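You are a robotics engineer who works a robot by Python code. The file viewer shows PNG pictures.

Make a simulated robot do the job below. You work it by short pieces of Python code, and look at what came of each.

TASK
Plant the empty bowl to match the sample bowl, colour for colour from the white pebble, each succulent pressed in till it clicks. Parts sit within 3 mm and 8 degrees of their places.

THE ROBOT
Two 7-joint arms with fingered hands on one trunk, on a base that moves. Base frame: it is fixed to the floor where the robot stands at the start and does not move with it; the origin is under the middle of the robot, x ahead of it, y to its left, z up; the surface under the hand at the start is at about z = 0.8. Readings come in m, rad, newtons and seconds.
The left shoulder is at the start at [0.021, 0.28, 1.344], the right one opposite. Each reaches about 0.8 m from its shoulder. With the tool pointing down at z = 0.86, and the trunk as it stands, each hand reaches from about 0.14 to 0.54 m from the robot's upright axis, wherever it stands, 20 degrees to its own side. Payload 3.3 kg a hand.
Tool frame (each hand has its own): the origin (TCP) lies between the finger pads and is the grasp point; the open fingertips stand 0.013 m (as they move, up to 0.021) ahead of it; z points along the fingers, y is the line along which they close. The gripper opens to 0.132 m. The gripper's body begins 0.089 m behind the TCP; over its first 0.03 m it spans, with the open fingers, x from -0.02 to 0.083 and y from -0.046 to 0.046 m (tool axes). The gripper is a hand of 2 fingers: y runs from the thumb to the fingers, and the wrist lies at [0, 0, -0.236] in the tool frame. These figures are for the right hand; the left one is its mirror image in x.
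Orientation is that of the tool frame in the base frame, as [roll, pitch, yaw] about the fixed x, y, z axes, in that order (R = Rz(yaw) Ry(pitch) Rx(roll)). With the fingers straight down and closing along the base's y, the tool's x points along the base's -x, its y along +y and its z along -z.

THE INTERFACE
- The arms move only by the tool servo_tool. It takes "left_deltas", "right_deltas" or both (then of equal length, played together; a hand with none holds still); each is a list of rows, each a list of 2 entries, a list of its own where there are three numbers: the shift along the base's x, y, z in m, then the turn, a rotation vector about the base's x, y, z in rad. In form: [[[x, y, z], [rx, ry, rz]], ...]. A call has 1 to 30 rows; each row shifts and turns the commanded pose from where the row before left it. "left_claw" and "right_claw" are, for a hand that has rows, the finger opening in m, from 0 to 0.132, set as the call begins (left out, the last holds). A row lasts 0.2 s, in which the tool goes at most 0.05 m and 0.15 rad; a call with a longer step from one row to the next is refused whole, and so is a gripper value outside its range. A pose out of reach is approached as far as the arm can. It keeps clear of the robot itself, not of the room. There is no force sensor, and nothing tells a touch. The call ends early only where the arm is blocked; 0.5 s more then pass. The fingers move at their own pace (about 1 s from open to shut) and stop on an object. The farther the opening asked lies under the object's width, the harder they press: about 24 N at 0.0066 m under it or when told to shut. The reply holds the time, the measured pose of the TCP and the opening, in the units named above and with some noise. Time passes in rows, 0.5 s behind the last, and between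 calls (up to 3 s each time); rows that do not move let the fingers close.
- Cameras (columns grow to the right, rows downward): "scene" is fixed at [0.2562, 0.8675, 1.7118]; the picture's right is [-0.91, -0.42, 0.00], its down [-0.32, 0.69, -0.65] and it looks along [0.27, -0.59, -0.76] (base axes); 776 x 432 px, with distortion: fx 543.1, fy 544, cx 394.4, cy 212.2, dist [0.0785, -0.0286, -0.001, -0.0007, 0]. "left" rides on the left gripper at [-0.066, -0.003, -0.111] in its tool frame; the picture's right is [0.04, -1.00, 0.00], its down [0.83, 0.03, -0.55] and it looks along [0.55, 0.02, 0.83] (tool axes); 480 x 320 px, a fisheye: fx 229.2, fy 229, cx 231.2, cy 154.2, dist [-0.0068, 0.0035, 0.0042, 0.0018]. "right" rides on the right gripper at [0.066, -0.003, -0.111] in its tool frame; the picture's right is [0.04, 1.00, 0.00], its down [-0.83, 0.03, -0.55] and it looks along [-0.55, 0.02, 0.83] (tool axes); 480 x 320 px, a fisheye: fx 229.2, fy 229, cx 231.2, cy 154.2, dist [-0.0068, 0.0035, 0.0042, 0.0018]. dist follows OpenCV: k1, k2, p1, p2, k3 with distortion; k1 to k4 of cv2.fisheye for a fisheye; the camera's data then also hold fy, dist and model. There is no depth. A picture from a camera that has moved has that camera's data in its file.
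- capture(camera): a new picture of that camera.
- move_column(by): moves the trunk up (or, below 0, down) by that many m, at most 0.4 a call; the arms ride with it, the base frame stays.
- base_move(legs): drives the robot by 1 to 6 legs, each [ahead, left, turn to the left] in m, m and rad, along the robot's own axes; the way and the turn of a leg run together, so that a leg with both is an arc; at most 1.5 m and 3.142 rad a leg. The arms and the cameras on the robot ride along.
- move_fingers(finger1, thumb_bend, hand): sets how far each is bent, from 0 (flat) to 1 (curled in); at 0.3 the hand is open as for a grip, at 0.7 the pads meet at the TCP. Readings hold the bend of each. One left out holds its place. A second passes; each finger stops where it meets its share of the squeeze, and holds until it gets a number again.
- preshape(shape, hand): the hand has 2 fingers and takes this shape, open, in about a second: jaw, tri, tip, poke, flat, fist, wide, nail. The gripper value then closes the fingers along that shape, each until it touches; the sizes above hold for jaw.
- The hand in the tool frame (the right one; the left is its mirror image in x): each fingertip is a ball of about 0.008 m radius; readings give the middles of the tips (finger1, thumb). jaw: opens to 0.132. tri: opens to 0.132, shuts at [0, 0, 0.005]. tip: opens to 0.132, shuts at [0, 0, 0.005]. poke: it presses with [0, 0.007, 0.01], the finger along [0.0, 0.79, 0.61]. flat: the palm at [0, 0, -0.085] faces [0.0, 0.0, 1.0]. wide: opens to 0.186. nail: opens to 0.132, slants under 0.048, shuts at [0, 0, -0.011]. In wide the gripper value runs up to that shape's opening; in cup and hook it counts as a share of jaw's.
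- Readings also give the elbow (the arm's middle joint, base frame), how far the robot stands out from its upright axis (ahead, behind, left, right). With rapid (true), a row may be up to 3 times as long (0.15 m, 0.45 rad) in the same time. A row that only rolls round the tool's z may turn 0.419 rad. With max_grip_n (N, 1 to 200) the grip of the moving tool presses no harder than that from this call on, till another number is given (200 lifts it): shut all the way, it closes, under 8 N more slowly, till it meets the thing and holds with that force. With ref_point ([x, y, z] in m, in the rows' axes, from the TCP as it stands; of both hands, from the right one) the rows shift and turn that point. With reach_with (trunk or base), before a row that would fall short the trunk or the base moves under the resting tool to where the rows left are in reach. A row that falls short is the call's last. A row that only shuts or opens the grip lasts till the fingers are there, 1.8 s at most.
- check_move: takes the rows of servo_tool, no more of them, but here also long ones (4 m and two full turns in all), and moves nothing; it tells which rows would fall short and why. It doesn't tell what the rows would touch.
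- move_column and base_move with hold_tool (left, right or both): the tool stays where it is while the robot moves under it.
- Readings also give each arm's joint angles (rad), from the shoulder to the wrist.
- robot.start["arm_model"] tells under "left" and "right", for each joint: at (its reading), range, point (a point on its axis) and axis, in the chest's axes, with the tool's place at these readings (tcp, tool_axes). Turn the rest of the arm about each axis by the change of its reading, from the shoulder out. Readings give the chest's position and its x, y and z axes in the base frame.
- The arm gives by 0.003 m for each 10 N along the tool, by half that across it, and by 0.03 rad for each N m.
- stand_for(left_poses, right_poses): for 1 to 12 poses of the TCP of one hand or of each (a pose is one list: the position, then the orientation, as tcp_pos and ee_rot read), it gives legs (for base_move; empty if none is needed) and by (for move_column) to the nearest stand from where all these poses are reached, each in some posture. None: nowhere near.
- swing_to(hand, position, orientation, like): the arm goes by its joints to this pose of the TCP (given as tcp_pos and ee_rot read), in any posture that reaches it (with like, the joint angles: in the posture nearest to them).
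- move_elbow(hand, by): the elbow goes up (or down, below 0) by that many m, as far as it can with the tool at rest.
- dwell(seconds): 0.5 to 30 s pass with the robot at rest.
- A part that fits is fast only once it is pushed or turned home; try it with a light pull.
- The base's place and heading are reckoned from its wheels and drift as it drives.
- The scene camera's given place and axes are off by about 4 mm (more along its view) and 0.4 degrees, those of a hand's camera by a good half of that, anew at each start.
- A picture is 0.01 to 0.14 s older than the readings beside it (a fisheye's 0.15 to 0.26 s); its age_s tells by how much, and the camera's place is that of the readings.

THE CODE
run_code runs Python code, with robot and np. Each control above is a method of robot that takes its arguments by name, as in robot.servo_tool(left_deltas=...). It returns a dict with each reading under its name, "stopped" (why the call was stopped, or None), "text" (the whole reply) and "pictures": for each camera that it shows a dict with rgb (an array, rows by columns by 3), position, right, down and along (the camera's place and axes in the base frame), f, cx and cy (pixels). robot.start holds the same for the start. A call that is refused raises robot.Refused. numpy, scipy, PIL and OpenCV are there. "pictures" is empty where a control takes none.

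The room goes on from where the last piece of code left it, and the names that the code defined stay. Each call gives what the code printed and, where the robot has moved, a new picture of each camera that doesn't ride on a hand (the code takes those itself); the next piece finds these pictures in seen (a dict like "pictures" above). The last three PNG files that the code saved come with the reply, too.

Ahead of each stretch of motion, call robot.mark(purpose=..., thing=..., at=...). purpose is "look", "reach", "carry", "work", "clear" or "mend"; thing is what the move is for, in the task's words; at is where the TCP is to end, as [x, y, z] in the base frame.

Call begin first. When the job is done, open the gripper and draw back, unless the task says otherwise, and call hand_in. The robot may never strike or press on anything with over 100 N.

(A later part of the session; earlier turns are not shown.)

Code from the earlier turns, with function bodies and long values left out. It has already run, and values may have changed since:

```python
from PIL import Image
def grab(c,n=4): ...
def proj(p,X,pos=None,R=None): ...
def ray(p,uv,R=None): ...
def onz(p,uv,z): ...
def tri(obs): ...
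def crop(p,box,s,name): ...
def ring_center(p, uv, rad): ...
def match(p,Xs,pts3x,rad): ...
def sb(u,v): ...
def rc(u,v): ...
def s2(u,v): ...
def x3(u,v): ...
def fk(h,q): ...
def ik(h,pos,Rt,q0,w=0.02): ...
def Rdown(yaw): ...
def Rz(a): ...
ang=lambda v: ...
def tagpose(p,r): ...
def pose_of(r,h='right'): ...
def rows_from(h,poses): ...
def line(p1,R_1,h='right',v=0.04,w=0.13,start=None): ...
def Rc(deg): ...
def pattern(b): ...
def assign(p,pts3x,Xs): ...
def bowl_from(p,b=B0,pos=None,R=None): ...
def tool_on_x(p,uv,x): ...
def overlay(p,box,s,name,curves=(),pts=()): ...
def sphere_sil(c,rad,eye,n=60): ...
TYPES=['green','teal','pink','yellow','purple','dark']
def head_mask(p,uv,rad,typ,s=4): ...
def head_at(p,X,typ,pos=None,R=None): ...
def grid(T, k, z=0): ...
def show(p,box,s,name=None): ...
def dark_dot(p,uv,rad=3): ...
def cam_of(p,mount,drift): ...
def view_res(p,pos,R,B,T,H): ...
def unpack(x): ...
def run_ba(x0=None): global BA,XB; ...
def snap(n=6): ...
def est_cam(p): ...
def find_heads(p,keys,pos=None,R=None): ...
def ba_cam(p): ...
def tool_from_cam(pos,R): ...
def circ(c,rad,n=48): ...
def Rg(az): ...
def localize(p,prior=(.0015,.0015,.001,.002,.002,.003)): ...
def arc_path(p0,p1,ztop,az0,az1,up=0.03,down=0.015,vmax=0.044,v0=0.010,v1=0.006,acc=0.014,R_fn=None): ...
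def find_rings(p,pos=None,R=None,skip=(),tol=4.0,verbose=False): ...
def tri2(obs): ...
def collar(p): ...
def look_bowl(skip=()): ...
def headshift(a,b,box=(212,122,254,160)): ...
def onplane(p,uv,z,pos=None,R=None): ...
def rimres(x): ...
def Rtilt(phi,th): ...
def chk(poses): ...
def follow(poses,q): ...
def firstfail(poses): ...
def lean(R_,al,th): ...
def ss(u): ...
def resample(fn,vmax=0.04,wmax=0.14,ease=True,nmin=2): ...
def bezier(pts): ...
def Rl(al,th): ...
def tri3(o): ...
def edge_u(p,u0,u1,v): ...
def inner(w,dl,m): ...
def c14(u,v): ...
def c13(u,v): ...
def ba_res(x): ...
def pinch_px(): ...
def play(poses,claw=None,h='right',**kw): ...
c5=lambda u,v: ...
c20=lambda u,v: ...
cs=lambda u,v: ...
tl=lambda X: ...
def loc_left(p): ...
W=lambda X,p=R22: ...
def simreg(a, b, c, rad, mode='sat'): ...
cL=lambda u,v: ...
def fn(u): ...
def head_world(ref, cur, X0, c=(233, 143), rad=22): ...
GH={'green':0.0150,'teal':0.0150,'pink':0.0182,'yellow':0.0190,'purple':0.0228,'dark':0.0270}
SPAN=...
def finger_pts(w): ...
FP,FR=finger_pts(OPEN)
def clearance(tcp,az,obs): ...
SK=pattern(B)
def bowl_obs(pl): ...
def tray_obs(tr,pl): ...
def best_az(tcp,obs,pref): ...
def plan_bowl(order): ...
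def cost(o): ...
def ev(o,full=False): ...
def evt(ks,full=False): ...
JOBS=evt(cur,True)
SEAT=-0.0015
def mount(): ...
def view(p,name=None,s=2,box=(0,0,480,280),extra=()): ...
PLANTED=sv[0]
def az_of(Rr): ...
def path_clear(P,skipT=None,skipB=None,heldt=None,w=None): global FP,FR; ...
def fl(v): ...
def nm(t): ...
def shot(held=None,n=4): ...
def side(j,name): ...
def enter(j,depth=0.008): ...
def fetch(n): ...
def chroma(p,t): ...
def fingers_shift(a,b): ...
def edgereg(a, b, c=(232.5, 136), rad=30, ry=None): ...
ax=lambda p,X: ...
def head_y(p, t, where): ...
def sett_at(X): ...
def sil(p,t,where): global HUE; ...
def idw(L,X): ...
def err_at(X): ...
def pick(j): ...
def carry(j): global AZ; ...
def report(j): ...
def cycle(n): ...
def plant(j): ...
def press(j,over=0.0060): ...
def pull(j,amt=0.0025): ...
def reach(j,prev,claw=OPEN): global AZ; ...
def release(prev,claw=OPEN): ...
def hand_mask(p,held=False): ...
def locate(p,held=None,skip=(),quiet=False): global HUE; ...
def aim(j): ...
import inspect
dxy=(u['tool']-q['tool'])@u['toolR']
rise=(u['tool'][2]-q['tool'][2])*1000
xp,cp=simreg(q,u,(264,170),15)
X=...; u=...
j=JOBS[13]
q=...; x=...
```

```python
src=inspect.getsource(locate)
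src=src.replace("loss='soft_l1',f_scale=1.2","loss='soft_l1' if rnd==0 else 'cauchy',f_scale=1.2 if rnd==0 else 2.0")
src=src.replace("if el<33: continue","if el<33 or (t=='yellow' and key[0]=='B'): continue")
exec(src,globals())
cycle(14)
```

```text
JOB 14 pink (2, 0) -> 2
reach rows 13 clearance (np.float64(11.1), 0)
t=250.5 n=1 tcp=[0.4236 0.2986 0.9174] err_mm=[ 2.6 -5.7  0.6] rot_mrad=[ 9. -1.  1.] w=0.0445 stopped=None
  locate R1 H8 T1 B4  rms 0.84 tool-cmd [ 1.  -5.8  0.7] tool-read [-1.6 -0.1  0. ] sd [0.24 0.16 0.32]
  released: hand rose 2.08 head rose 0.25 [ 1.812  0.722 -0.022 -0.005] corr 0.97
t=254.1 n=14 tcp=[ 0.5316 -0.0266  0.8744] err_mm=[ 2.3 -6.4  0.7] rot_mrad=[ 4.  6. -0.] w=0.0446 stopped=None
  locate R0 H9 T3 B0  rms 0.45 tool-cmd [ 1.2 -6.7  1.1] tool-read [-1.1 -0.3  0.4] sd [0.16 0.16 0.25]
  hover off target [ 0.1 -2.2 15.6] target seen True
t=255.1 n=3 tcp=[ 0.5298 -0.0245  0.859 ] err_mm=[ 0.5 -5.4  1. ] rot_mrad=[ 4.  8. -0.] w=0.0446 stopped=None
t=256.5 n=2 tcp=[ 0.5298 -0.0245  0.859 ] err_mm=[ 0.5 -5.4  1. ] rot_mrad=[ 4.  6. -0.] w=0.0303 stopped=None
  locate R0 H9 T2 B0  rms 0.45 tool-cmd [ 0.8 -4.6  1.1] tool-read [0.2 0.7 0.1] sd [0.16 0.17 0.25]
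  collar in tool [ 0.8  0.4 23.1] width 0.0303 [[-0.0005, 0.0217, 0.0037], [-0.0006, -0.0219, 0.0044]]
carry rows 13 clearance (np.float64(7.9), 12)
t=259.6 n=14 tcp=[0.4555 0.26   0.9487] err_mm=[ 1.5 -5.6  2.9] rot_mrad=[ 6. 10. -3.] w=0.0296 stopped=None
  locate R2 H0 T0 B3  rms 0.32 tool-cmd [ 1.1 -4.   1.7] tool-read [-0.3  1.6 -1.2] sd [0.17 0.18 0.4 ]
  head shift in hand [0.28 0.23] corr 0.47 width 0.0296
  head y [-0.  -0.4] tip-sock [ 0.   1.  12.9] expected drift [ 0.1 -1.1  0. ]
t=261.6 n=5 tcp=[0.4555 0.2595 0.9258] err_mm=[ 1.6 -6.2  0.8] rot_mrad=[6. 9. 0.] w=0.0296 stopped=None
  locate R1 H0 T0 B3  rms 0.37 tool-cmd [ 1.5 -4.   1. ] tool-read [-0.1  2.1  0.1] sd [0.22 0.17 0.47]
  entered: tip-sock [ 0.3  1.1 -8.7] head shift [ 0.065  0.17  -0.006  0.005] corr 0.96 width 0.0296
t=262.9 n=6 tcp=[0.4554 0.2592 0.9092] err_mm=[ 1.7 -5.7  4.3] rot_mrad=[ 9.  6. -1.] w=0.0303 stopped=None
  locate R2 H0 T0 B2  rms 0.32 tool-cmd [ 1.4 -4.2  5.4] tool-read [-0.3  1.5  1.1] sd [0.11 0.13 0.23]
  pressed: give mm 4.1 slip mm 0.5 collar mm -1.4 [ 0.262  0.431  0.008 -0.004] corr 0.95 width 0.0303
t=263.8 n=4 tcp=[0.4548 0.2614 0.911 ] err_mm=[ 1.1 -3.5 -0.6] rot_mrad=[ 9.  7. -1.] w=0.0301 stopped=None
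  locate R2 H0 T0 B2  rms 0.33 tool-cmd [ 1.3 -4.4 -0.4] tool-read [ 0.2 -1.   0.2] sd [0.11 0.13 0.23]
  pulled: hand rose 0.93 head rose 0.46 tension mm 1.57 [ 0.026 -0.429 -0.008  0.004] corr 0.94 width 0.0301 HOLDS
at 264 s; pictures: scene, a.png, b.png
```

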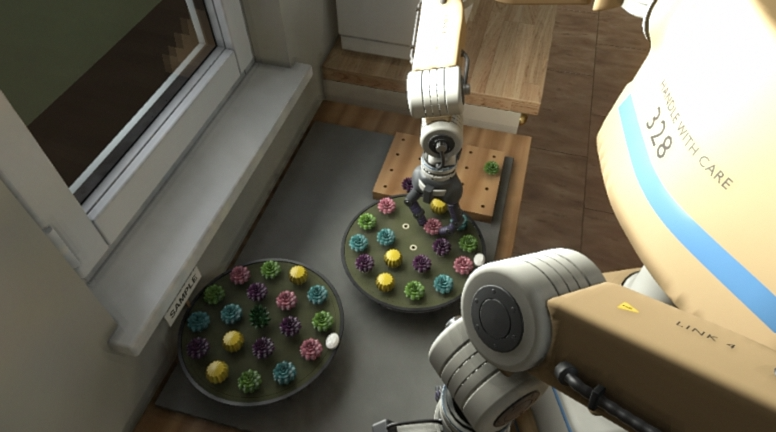

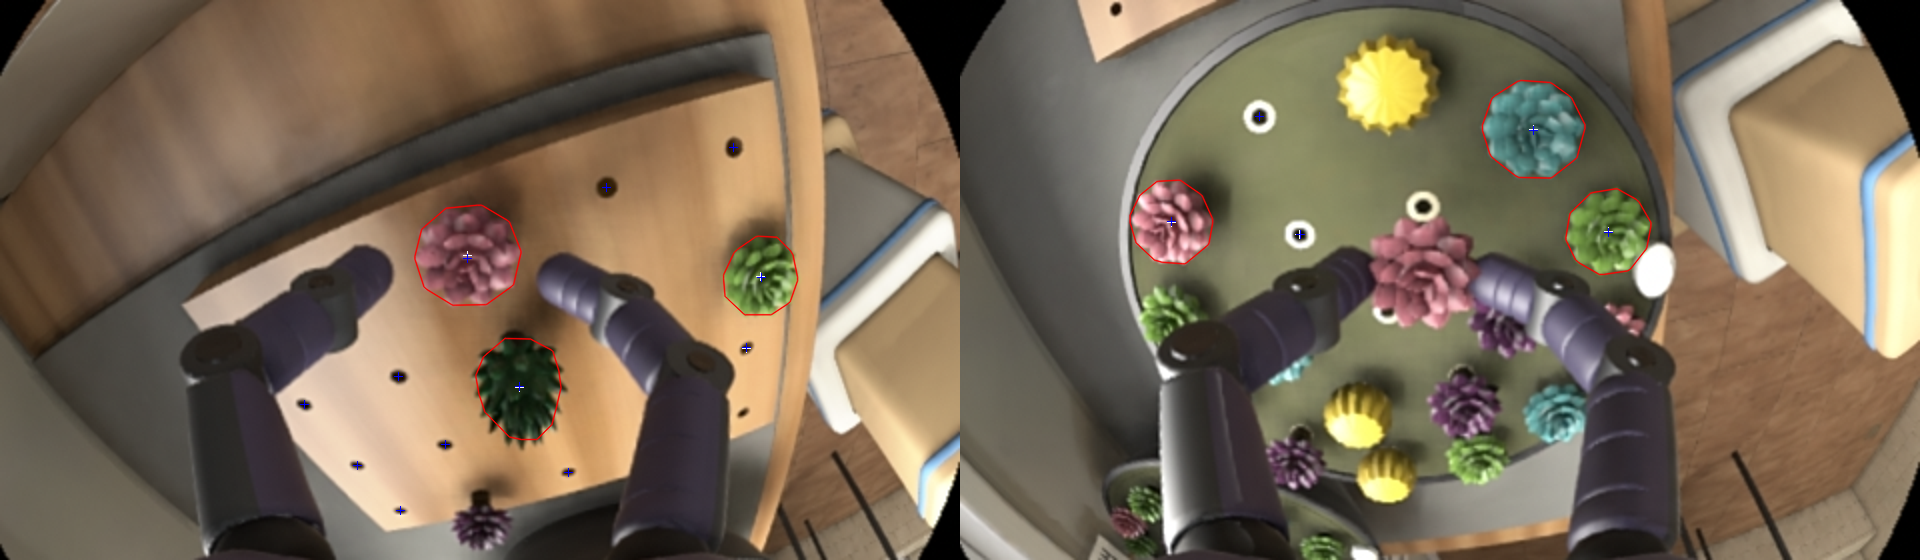

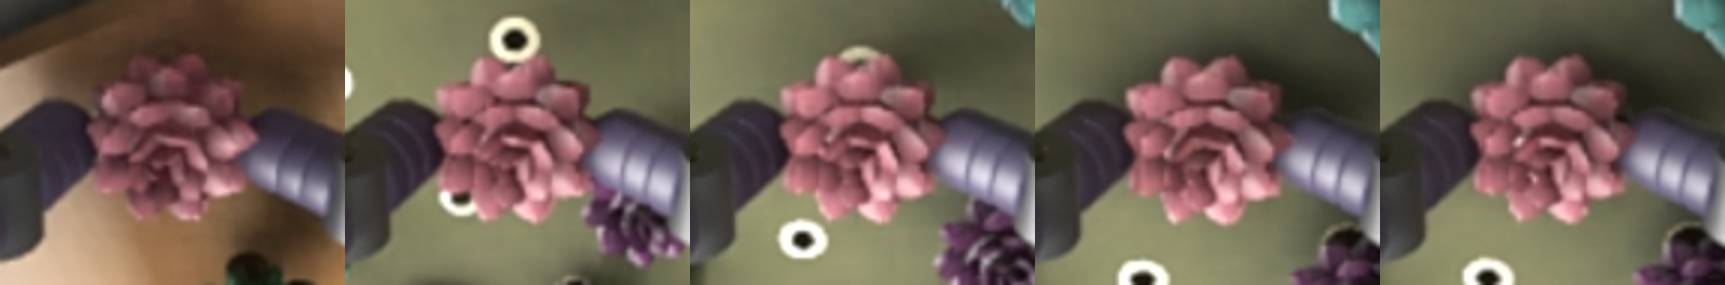

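```python
def headrise(jj,a='pr',b='pl',h=0.016):
    q,u=jj[a],jj[b]; x,cc=simreg(q,u,(232,136),20)
    X=SK[jj['i']]+[0,0,h]; d=(proj(u,X,u['pos'],u['Rw'])-proj(q,X,q['pos'],q['Rw']))[0]
    return round((x[1]-d[1])/0.92,2)
hr=headrise(JOBS[14]); print('head rose',hr); assert hr<0.45
cycle(15); print('head rose',headrise(JOBS[15]))
```

```text
head rose -0.04
JOB 15 purple (3, 3) -> 3
reach rows 9 clearance (np.float64(9.2), 0)
t=264.8 n=1 tcp=[0.4558 0.258  0.9121] err_mm=[ 2.1 -6.9  0.5] rot_mrad=[ 8.  7. -4.] w=0.0443 stopped=None
  locate R2 H0 T0 B3  rms 0.56 tool-cmd [ 0.8 -5.9  0.6] tool-read [-1.2  1.   0.1] sd [0.11 0.13 0.24]
  released: hand rose 1.92 head rose 0.11 [-0.841  1.014 -0.013 -0.01 ] corr 0.96
t=267.2 n=10 tcp=[0.5588 0.1376 0.8787] err_mm=[ 2.2 -5.3 -0.1] rot_mrad=[12.  3.  0.] w=0.0444 stopped=None
  locate R0 H7 T1 B0  rms 0.61 tool-cmd [ 1.7 -5.9  0.8] tool-read [-0.5 -0.6  0.9] sd [0.13 0.11 0.23]
  hover off target [ 0.3 -1.1 15.8] target seen True
t=268.3 n=3 tcp=[0.5579 0.1367 0.8627] err_mm=[ 1.4 -6.6 -0. ] rot_mrad=[12.  3.  0.] w=0.0444 stopped=None
t=269.6 n=2 tcp=[0.5579 0.1367 0.8627] err_mm=[ 1.4 -6.6 -0. ] rot_mrad=[12.  3.  0.] w=0.0295 stopped=None
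  locate R0 H7 T0 B0  rms 0.69 tool-cmd [ 1.4 -5.5  1. ] tool-read [-0.   1.1  1. ] sd [0.12 0.09 0.21]
  collar in tool [-0.1  1.  27.7] width 0.0295 [[0.0009, 0.0208, 0.0046], [-0.0005, -0.0216, 0.0042]]
carry rows 12 clearance (np.float64(7.9), 11)
t=272.4 n=13 tcp=[0.5097 0.2691 0.9512] err_mm=[ 3.6 -3.5  0.9] rot_mrad=[10. -2.  3.] w=0.0294 stopped=None
  locate R2 H10 T0 B6  rms 0.8 tool-cmd [ 1.7 -5.   0.4] tool-read [-1.9 -1.6 -0.5] sd [0.13 0.18 0.28]
  head shift in hand [0.05 0.47] corr 0.58 width 0.0294
  head y [0.7 0.8] tip-sock [ 0.6  0.1 11.4] expected drift [-0.1 -0.3  0. ]
t=273.5 n=5 tcp=[0.507  0.2677 0.9325] err_mm=[ 1.4 -5.1  1.6] rot_mrad=[ 8. -2.  5.] w=0.0294 stopped=None
  locate R2 H9 T0 B5  rms 0.82 tool-cmd [ 1.2 -5.1  3.3] tool-read [-0.1 -0.   1.7] sd [0.11 0.13 0.25]
  entered: tip-sock [-0.4  0.3 -5.1] head shift [-0.015 -0.017 -0.    -0.001] corr 1.0 width 0.0294
t=274.8 n=6 tcp=[0.5088 0.2692 0.9139] err_mm=[ 2.9 -3.4  3.6] rot_mrad=[11. -4.  3.] w=0.0299 stopped=None
  locate R2 H8 T0 B5  rms 1.02 tool-cmd [ 1.5 -4.6  4. ] tool-read [-1.4 -1.2  0.4] sd [0.09 0.09 0.19]
  pressed: give mm 3.5 slip mm 0.6 collar mm -1.9 [-0.068  0.52   0.008 -0.002] corr 0.96 width 0.0299
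t=275.9 n=4 tcp=[0.5084 0.2671 0.9152] err_mm=[ 2.5 -5.5 -1.1] rot_mrad=[10. -1.  7.] w=0.0296 stopped=None
  locate R2 H8 T0 B5  rms 1.05 tool-cmd [ 1.5 -4.7 -1.2] tool-read [-1.   0.7 -0.1] sd [0.09 0.1  0.21]
  pulled: hand rose 0.78 head rose 0.2 tension mm 1.72 [ 0.135 -0.527 -0.006  0.001] corr 0.97 width 0.0296 HOLDS
head rose -0.09
at 276 s; pictures: scene, a.png, b.png
```

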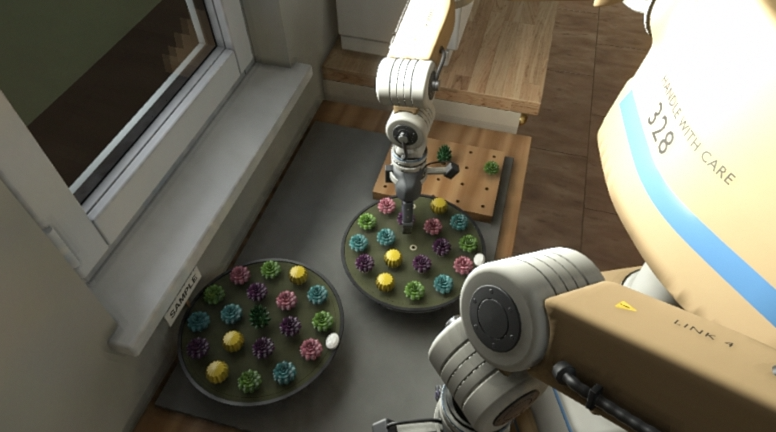

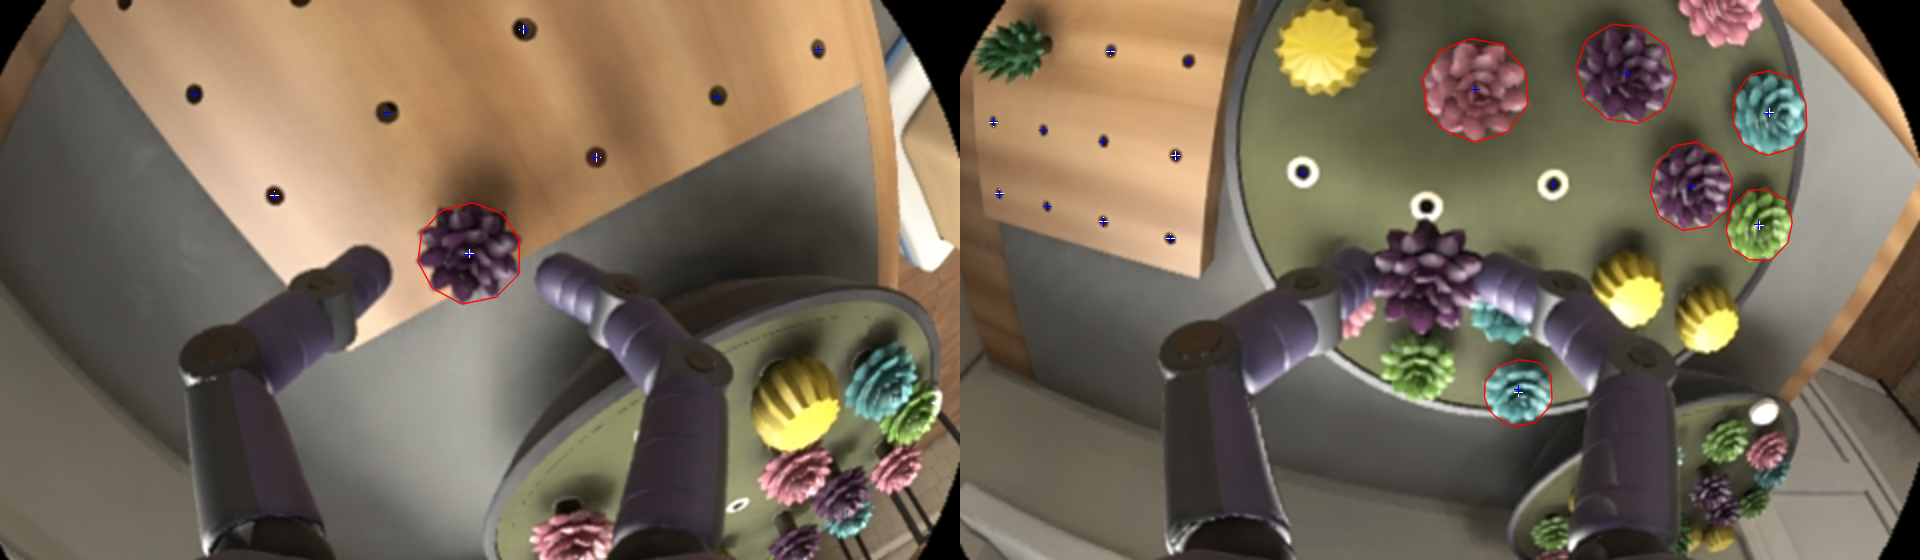

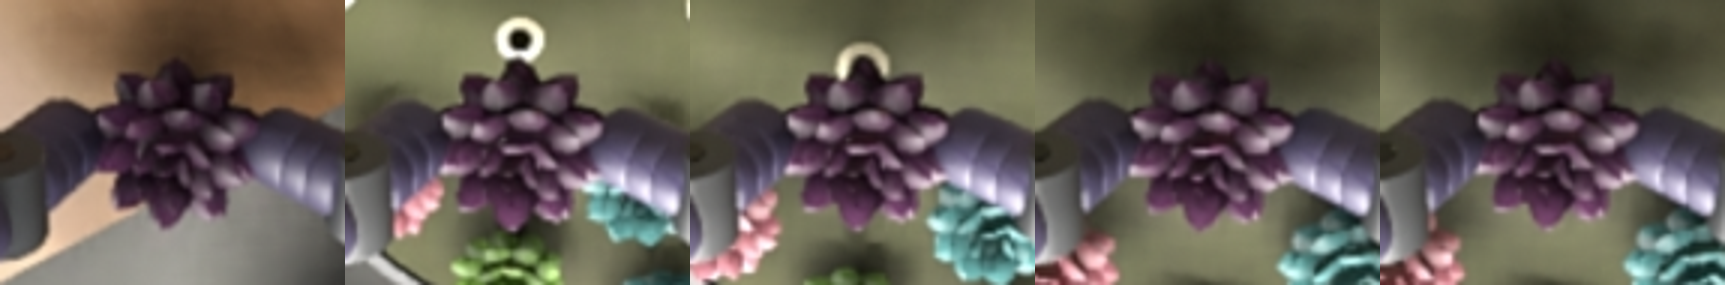

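```python
cycle(16); print('head rose',headrise(JOBS[16]))
```

```text
JOB 16 green (0, 1) -> 10
reach rows 12 clearance (np.float64(11.1), 0)
t=276.9 n=1 tcp=[0.5083 0.2667 0.9181] err_mm=[ 2.4 -5.9  1.8] rot_mrad=[ 8. -2.  7.] w=0.0433 stopped=None
  locate R2 H8 T0 B5  rms 0.97 tool-cmd [ 0.6 -5.3  0.9] tool-read [-1.7  0.6 -0.9] sd [0.1  0.12 0.22]
  released: hand rose 2.86 head rose 0.16 [ 0.428 -0.87  -0.025  0.002] corr 0.97
t=280.6 n=13 tcp=[0.4159 0.0072 0.8721] err_mm=[ 2.  -5.3  2.4] rot_mrad=[5. 4. 2.] w=0.043 stopped=None
  locate R0 H10 T1 B0  rms 0.35 tool-cmd [ 0.5 -5.5  1.1] tool-read [-1.5 -0.2 -1.3] sd [0.14 0.16 0.27]
  hover off target [-0.4 -1.4 14.8] target seen True
t=281.7 n=3 tcp=[0.4158 0.0077 0.8555] err_mm=[ 1.8 -5.4  0.8] rot_mrad=[5. 4. 2.] w=0.043 stopped=None
t=282.9 n=2 tcp=[0.4158 0.0082 0.856 ] err_mm=[ 1.8 -4.9  1.3] rot_mrad=[5. 4. 2.] w=0.029 stopped=None
  locate R0 H9 T0 B0  rms 0.26 tool-cmd [ 1.3 -5.   1.3] tool-read [-0.5 -0.1  0.1] sd [0.18 0.16 0.29]
  collar in tool [ 0.1  1.6 20. ] width 0.029 [[-0.0004, 0.0214, 0.0048], [-0.0001, -0.0215, 0.0039]]
carry rows 11 clearance (np.float64(8.1), 10)
t=285.8 n=12 tcp=[0.5178 0.2149 0.9436] err_mm=[ 2.1 -6.   0.8] rot_mrad=[5. 4. 2.] w=0.0286 stopped=None
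  locate R0 H5 T0 B9  rms 0.77 tool-cmd [ 1.5 -4.6 -0.3] tool-read [-0.5  1.3 -1.1] sd [0.19 0.28 0.24]
  head shift in hand [-0.02  0.1 ] corr 0.67 width 0.0286
  head y [1.2 1.1] tip-sock [ 0.4 -0.1 10.9] expected drift [-0.  -0.6  0. ]
t=286.8 n=5 tcp=[0.5182 0.2152 0.926 ] err_mm=[ 2.8 -6.4  2.1] rot_mrad=[4. 4. 2.] w=0.0286 stopped=None
  locate R0 H5 T0 B7  rms 0.95 tool-cmd [ 1.9 -4.8  3.4] tool-read [-0.9  1.5  1.3] sd [0.21 0.26 0.3 ]
  entered: tip-sock [ 0.4  0.4 -4.4] head shift [ 0.029 -0.021 -0.002  0.004] corr 0.99 width 0.0286
t=288.1 n=6 tcp=[0.5173 0.2156 0.9073] err_mm=[ 2.2 -5.7  4.2] rot_mrad=[4. 2. 2.] w=0.0285 stopped=None
  locate R0 H5 T0 B5  rms 0.84 tool-cmd [ 1.6 -4.8  3.8] tool-read [-0.5  0.8 -0.4] sd [0.21 0.2  0.29]
  pressed: give mm 3.8 slip mm 0.4 collar mm -1.8 [-0.135  0.397 -0.001 -0.001] corr 0.97 width 0.0285
t=289.0 n=4 tcp=[0.5168 0.2161 0.9087] err_mm=[ 1.7 -5.2 -0.7] rot_mrad=[5. 4. 2.] w=0.0285 stopped=None
  locate R0 H5 T0 B5  rms 0.81 tool-cmd [ 1.8 -5.  -1.4] tool-read [ 0.1  0.2 -0.8] sd [0.2  0.2  0.31]
  pulled: hand rose 1.01 head rose 0.1 tension mm 1.49 [-0.166 -0.834 -0.001 -0.006] corr 0.96 width 0.0285 HOLDS
head rose -0.1
at 289 s; pictures: scene, a.png, b.png
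```

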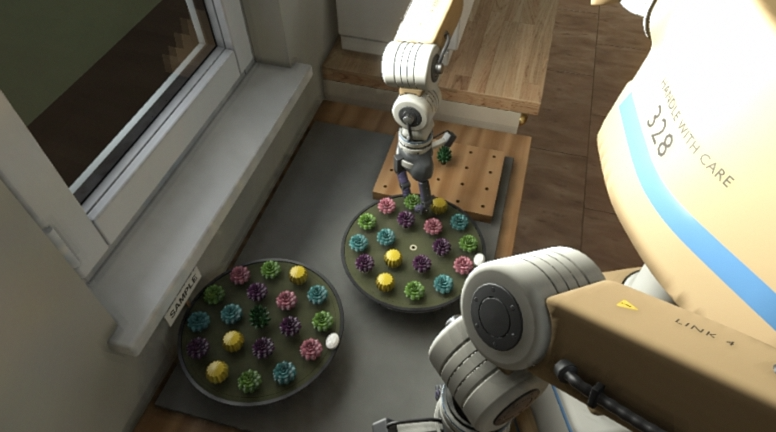

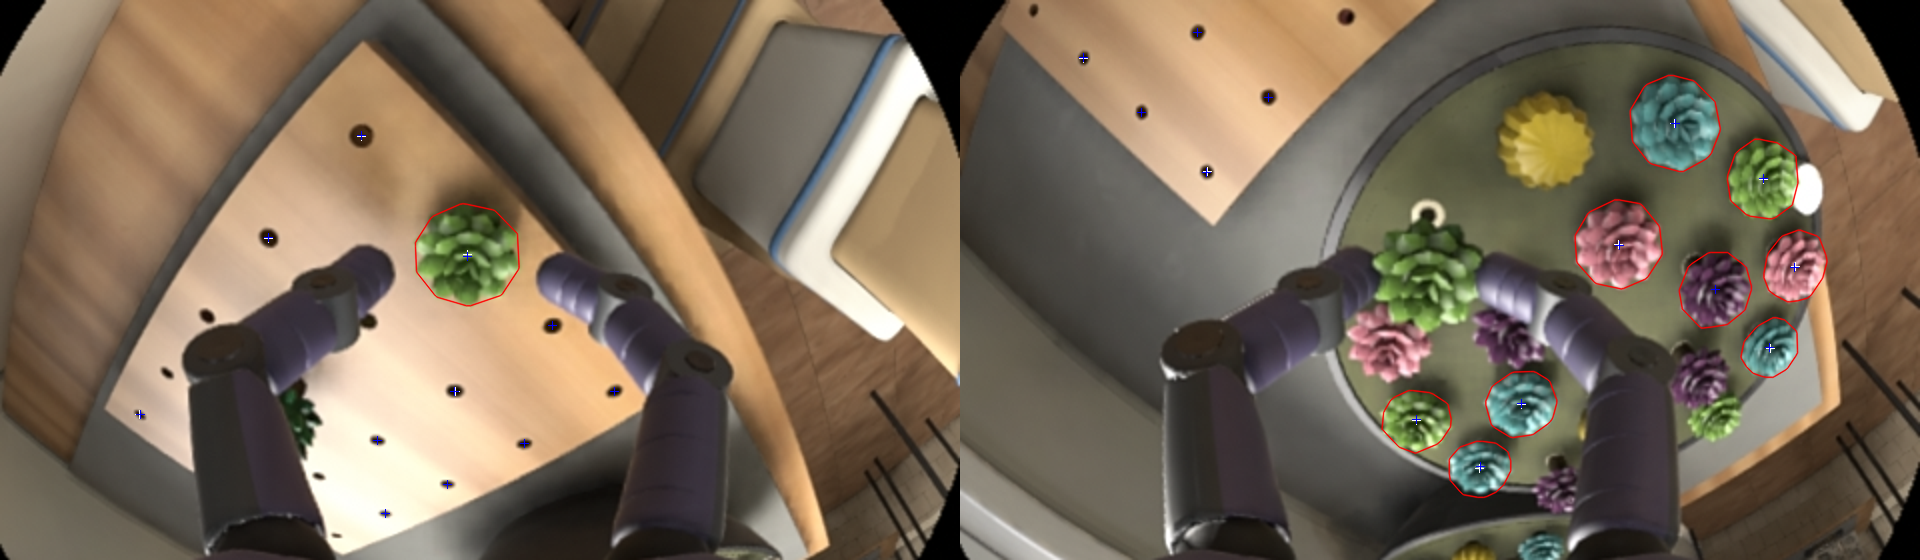

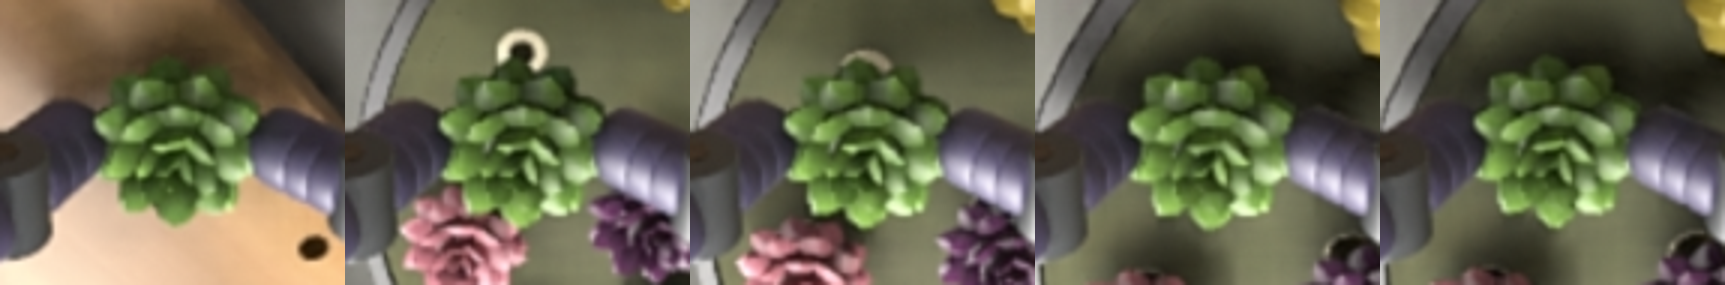

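```python
print(GH,SPAN,dict(zip(TYPES,np.round(BA['H'],4))),SEAT)
obs=tray_obs({},PLANTED)
sv=FP,FR
for w in (0.030,0.034,0.037,0.040,0.043):
    FP,FR=finger_pts(w)
    print(w,[(az,round(clearance(SK[0]+[0,0,GH['dark']+0.005-0.002],az,obs)*1000,1)) for az in range(110,200,5)])
FP,FR=sv
p=JOBS[15]['over']; im=Image.fromarray(np.clip(p['f32'],0,255).astype(np.uint8)).crop((0,0,80,60)).resize((800,600),Image.BICUBIC)
p=JOBS[14]['hov']; im2=Image.fromarray(np.clip(p['f32'],0,255).astype(np.uint8)).crop((220,160,300,230)).resize((686,600),Image.BICUBIC)
Image.fromarray(np.hstack([np.array(im),np.array(im2)])).save('a.png')
```

```text
{'green': 0.015, 'teal': 0.015, 'pink': 0.0182, 'yellow': 0.019, 'purple': 0.0228, 'dark': 0.027} {'green': (0.005, 0.024), 'teal': (0.005, 0.024), 'pink': (0.008, 0.028), 'yellow': (0.004, 0.031), 'purple': (0.012, 0.033), 'dark': (0.012, 0.047)} {'green': np.float64(0.0142), 'teal': np.float64(0.0144), 'pink': np.float64(0.0176), 'yellow': np.float64(0.0202), 'purple': np.float64(0.0223), 'dark': np.float64(0.0282)} -0.0015
0.03 [(110, np.float64(0.2)), (115, np.float64(-1.2)), (120, np.float64(-2.3)), (125, np.float64(-2.9)), (130, np.float64(-3.1)), (135, np.float64(-2.8)), (140, np.float64(-2.1)), (145, np.float64(-1.0)), (150, np.float64(0.5)), (155, np.float64(2.2)), (160, np.float64(3.8)), (165, np.float64(1.9)), (170, np.float64(0.2)), (175, np.float64(-1.2)), (180, np.float64(-2.3)), (185, np.float64(-2.9)), (190, np.float64(-3.1)), (195, np.float64(-2.8))]
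0.034 [(110, np.float64(-1.0)), (115, np.float64(-2.5)), (120, np.float64(-3.7)), (125, np.float64(-4.3)), (130, np.float64(-4.5)), (135, np.float64(-4.2)), (140, np.float64(-3.5)), (145, np.float64(-2.3)), (150, np.float64(-0.7)), (155, np.float64(1.2)), (160, np.float64(3.0)), (165, np.float64(0.8)), (170, np.float64(-1.0)), (175, np.float64(-2.5)), (180, np.float64(-3.7)), (185, np.float64(-4.3)), (190, np.float64(-4.5)), (195, np.float64(-4.2))]
0.037 [(110, np.float64(-1.9)), (115, np.float64(-3.5)), (120, np.float64(-4.6)), (125, np.float64(-5.3)), (130, np.float64(-5.5)), (135, np.float64(-5.2)), (140, np.float64(-4.4)), (145, np.float64(-3.2)), (150, np.float64(-1.5)), (155, np.float64(0.5)), (160, np.float64(2.4)), (165, np.float64(0.1)), (170, np.float64(-1.9)), (175, np.float64(-3.5)), (180, np.float64(-4.6)), (185, np.float64(-5.3)), (190, np.float64(-5.5)), (195, np.float64(-5.2))]
0.04 [(110, np.float64(-2.7)), (115, np.float64(-4.3)), (120, np.float64(-5.5)), (125, np.float64(-6.1)), (130, np.float64(-6.3)), (135, np.float64(-6.0)), (140, np.float64(-5.3)), (145, np.float64(-4.1)), (150, np.float64(-2.3)), (155, np.float64(-0.1)), (160, np.float64(1.8)), (165, np.float64(-0.6)), (170, np.float64(-2.7)), (175, np.float64(-4.3)), (180, np.float64(-5.5)), (185, np.float64(-6.1)), (190, np.float64(-6.3)), (195, np.float64(-6.0))]
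0.043 [(110, np.float64(-3.4)), (115, np.float64(-5.1)), (120, np.float64(-6.3)), (125, np.float64(-7.2)), (130, np.float64(-7.5)), (135, np.float64(-7.1)), (140, np.float64(-6.1)), (145, np.float64(-4.8)), (150, np.float64(-3.0)), (155, np.float64(-0.7)), (160, np.float64(1.3)), (165, np.float64(-1.2)), (170, np.float64(-3.4)), (175, np.float64(-5.1)), (180, np.float64(-6.3)), (185, np.float64(-7.2)), (190, np.float64(-7.5)), (195, np.float64(-7.1))]
at 289 s; pictures: a.png
```

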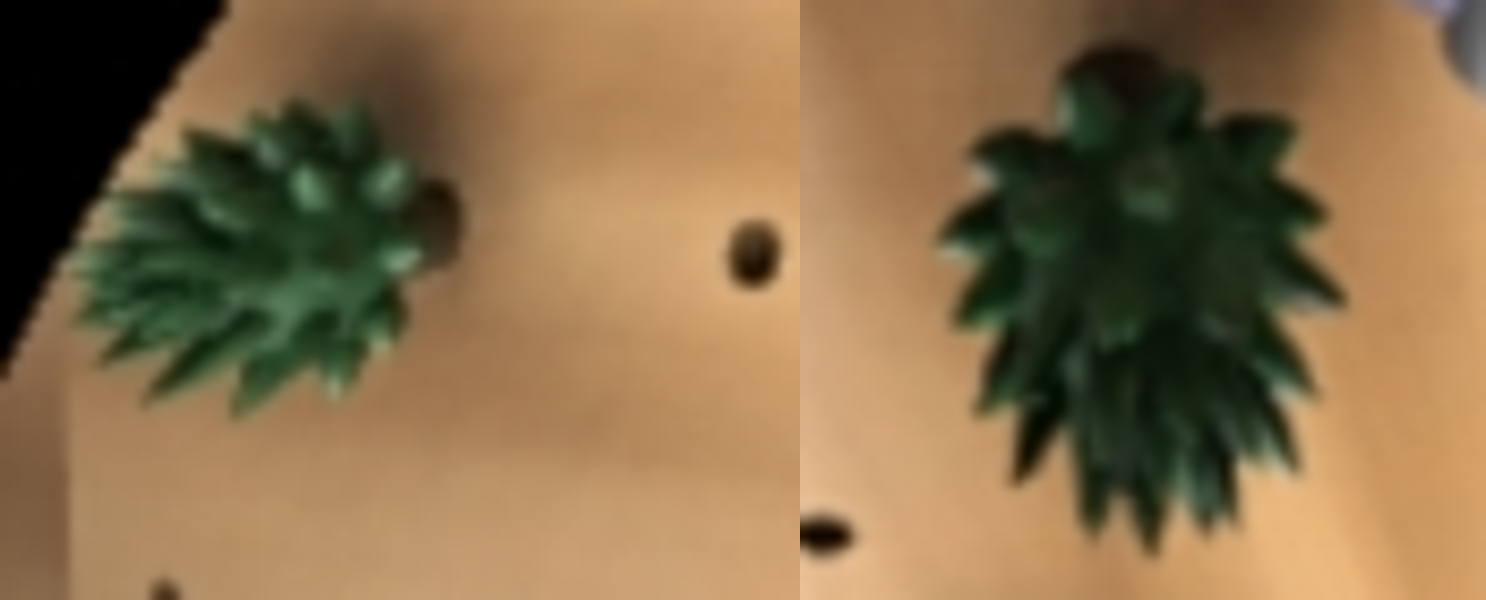

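```python
j=JOBS[17]
try:
    fetch(17)
finally:
    if 'over' in j: report(j)
    elif 'grasp' in j: Image.fromarray(np.hstack([view(j['hov'],None,2),view(j['grasp'],None,2)])).save('a.png')
if j.get('ok_carry'): aim(j)
```

```text
JOB 17 dark (2, 1) -> 0
reach rows 9 clearance (np.float64(6.9), 0)
t=290.6 n=1 tcp=[0.5171 0.2156 0.9098] err_mm=[ 2.  -5.7  0.4] rot_mrad=[5. 4. 2.] w=0.0434 stopped=None
  locate R0 H5 T0 B5  rms 0.82 tool-cmd [ 2.1 -4.9  0.1] tool-read [ 0.1  0.8 -0.3] sd [0.21 0.19 0.29]
  released: hand rose 2.57 head rose 0.09 [ 0.391 -2.605 -0.019 -0.003] corr 0.96
t=293.5 n=10 tcp=[0.5244 0.0246 0.8921] err_mm=[ 3.8 -6.3 -0.6] rot_mrad=[9. 3. 3.] w=0.0434 stopped=None
  locate R0 H14 T1 B0  rms 0.51 tool-cmd [ 2.2 -4.9  1.2] tool-read [-1.6  1.4  1.8] sd [0.13 0.11 0.18]
  hover off target [ 1.1 -0.5 25.9] target seen True
t=294.5 n=3 tcp=[0.5231 0.0257 0.8668] err_mm=[ 2.9 -5.4  0.1] rot_mrad=[8. 2. 3.] w=0.0434 stopped=None
t=295.9 n=2 tcp=[0.5231 0.0258 0.8669] err_mm=[ 2.9 -5.3  0.2] rot_mrad=[8. 2. 3.] w=0.0293 stopped=None
  locate R0 H15 T0 B0  rms 0.56 tool-cmd [ 2.6 -5.2  1.3] tool-read [-0.2  0.1  1.1] sd [0.09 0.09 0.15]
  collar in tool [ 0.   2.2 32. ] width 0.0293 [[-0.0007, 0.0213, 0.0048], [0.0, -0.0222, 0.0034]]
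carry rows 12 clearance (np.float64(8.0), 11)
t=299.5 n=13 tcp=[0.477  0.3096 0.9562] err_mm=[ 3.8 -4.3  1.5] rot_mrad=[ 5.  3. -1.] w=0.0293 stopped=None
  locate R0 H0 T0 B9  rms 0.82 tool-cmd [ 1.9 -3.5  1.1] tool-read [-1.9  0.9 -0.4] sd [0.22 0.23 0.44]
  head shift in hand [0.2  0.17] corr 0.46 width 0.0293
  head y [0.4 0.4] tip-sock [ 0.1  1.3 12.2] expected drift [-0.3 -1.3  0. ]
at 300 s; pictures: scene, a.png, b.png
```

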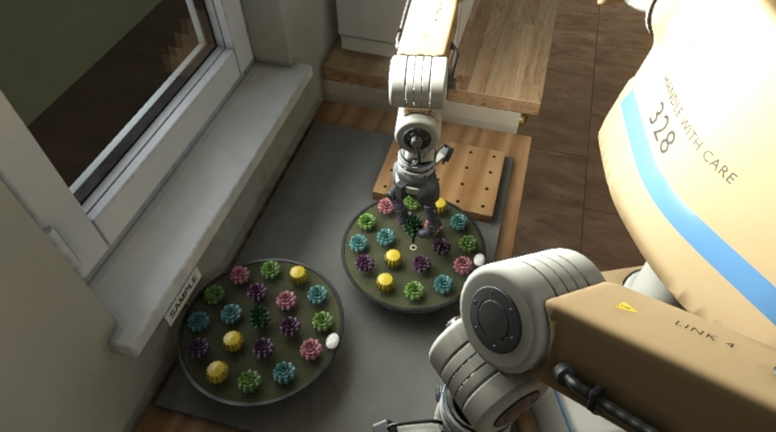

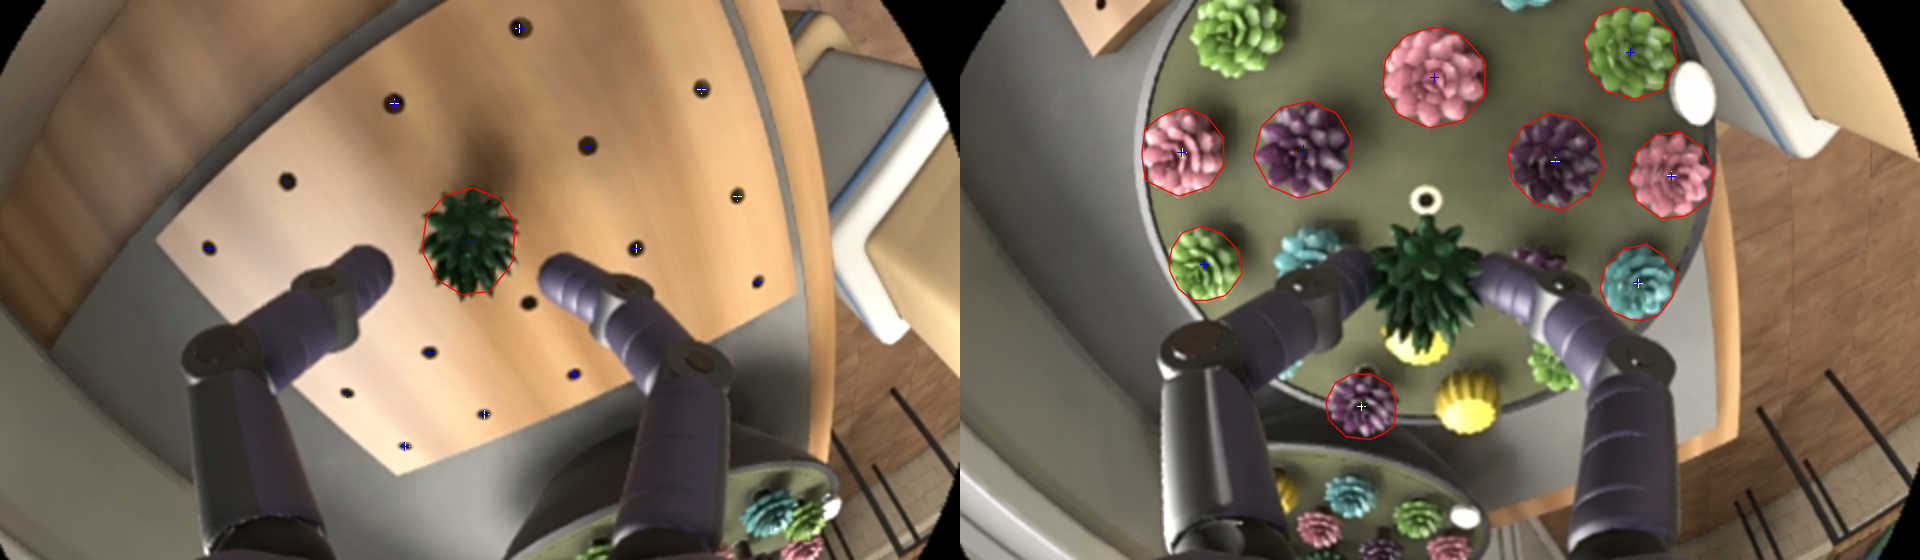

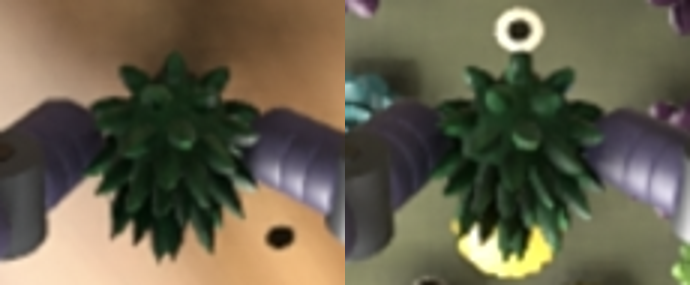

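```python
p=j['over']
print('ring pred',proj(p,SK[0],p['pos'],p['Rw']))
import copy
pp=dict(p); find_rings(pp,p['pos'],p['Rw'],skip=list(range(1,19)),tol=9); print(pp['rings'])
print([(o[0],np.round(r,1).tolist()) for o,r in zip(p['obs'],p['res'].reshape(-1,2))])
print('tipT',j['tipT']*1000,'hold',j['hold']*1000,'ax',j['ax'])
side(j,'a.png')
# overlay of the predicted axis on the hand pictures
ims=[]
for k in ('hov','grasp','over'):
    q=j[k]
    if k=='over': pts=np.array([q['tool']+q['toolR']@(j['hold']+j['ax']*-h) for h in (0.012,0.02,0.03,0.04,0.047)])
    else: pts=np.array([grid(BA['T'],(2,1),h) for h in (0.012,0.02,0.03,0.04,0.047)])
    ims.append(overlay(q,(195,85,275,185),8,None,[],[(proj(q,pts,q['pos'],q['Rw']),(255,0,0))]))
Image.fromarray(np.hstack(ims)).save('b.png')
```

```text
ring pred [[232.6799  99.9871]]
{0: array([232.4986,  99.6284])}
[(('B', 14), [1.5, -2.8]), (('B', 12), [-0.3, 0.0]), (('B', 17), [-0.5, -0.4]), (('B', 11), [-0.6, 0.4]), (('B', 18), [-0.2, 0.4]), (('B', 7), [0.4, -0.0]), (('B', 1), [0.2, 0.7]), (('B', 2), [0.0, 0.1]), (('B', 3), [-0.1, 0.1])]
tipT [ 0.1448  1.6509 54.507 ] hold [ 0.0418  2.2473 32.0072] ax [ 0.0046 -0.0001  1.    ]
at 300 s; pictures: a.png, b.png
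```

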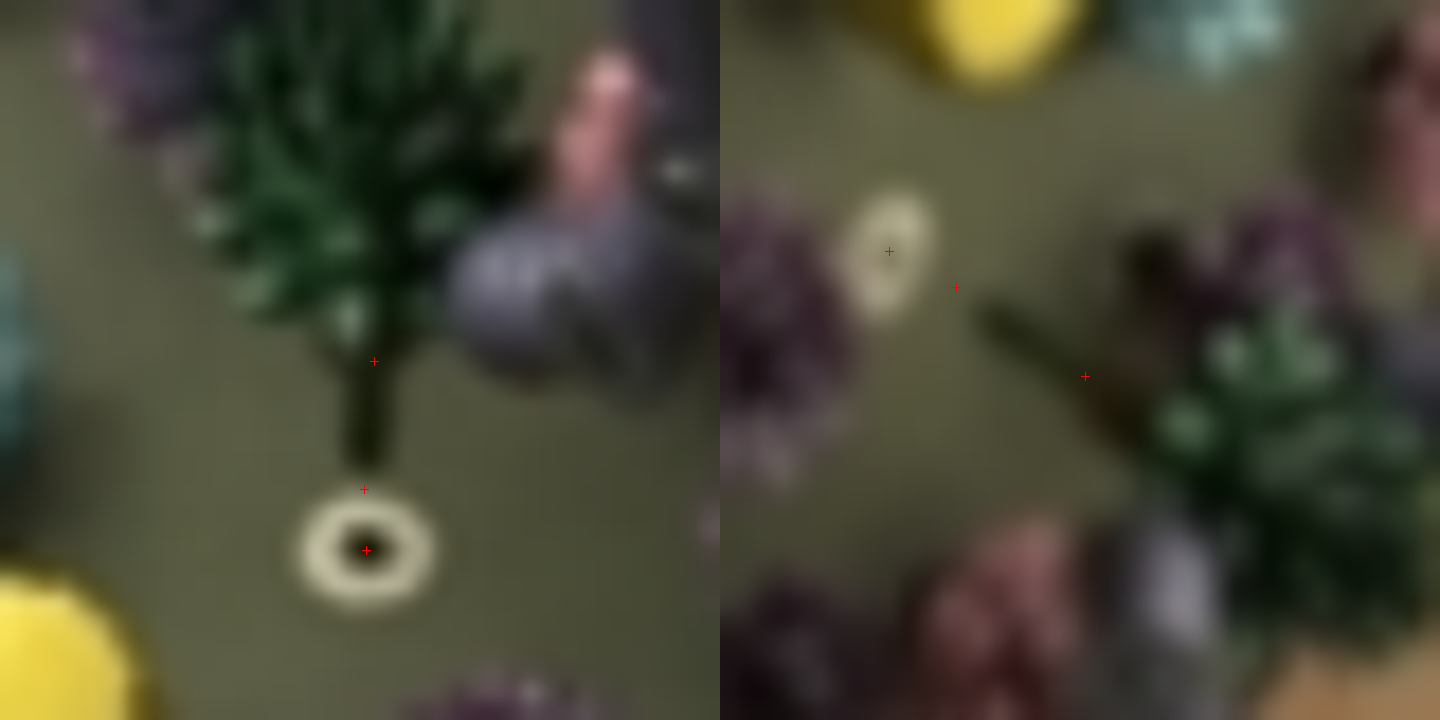

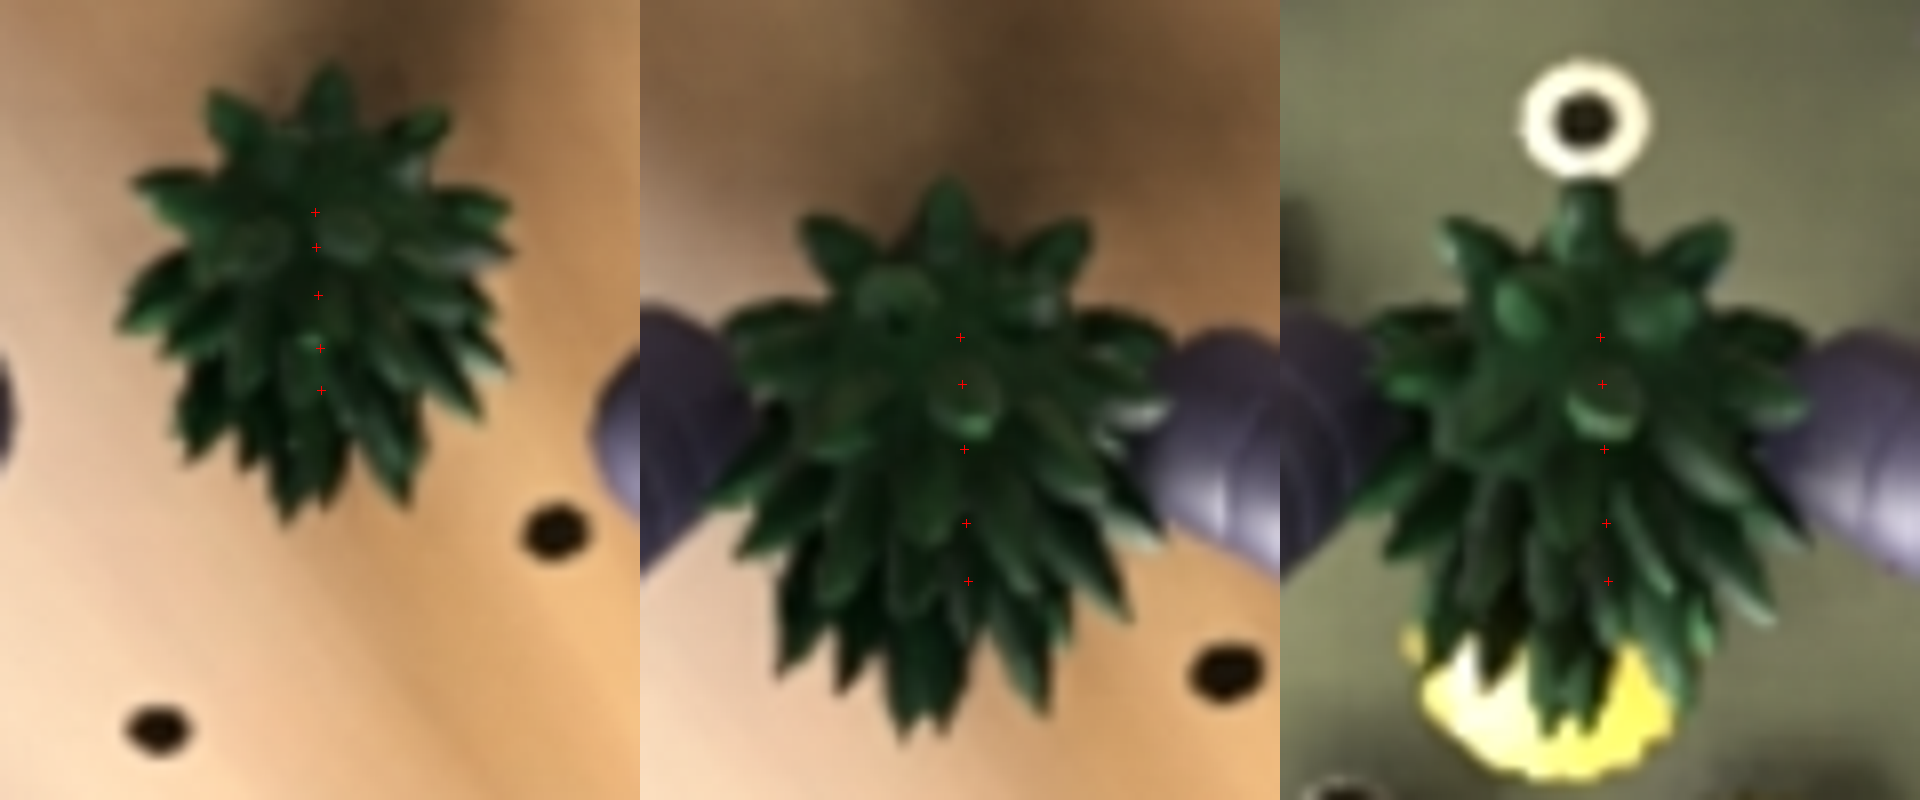

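```python
try:
    plant(j)
finally:
    report(j)
print('head rose',headrise(j,h=0.027))
```

```text
t=300.7 n=5 tcp=[0.4762 0.3083 0.9358] err_mm=[ 2.8 -5.6  1.3] rot_mrad=[ 5.  3. -1.] w=0.0293 stopped=None
  locate R0 H0 T0 B7  rms 1.05 tool-cmd [ 1.7 -4.8  0.9] tool-read [-1.1  0.8 -0.5] sd [0.25 0.26 0.53]
  entered: tip-sock [ 0.1 -0.  -8.3] head shift [0.047 0.019 0.003 0.001] corr 0.98 width 0.0293
t=302.0 n=6 tcp=[0.4751 0.3086 0.9184] err_mm=[ 1.8 -5.3  4.2] rot_mrad=[ 7.  1. -1.] w=0.0297 stopped=None
  locate R0 H0 T0 B7  rms 1.14 tool-cmd [ 1.4 -4.5  4. ] tool-read [-0.4  0.9 -0.2] sd [0.25 0.26 0.49]
  pressed: give mm 3.1 slip mm 0.2 collar mm -2.7 [ 1.01   0.196  0.009 -0.007] corr 0.93 width 0.0297
t=302.9 n=4 tcp=[0.4751 0.3082 0.9195] err_mm=[ 1.8 -5.7 -0.3] rot_mrad=[ 5.  3. -3.] w=0.029 stopped=None
  locate R0 H0 T0 B7  rms 1.13 tool-cmd [ 1.5 -4.5 -0.8] tool-read [-0.3  1.2 -0.5] sd [0.25 0.26 0.49]
  pulled: hand rose 0.83 head rose 0.21 tension mm 1.67 [ 0.491 -0.575 -0.012 -0.009] corr 0.96 width 0.029 HOLDS
head rose 0.1
at 303 s; pictures: scene, a.png, b.png
```

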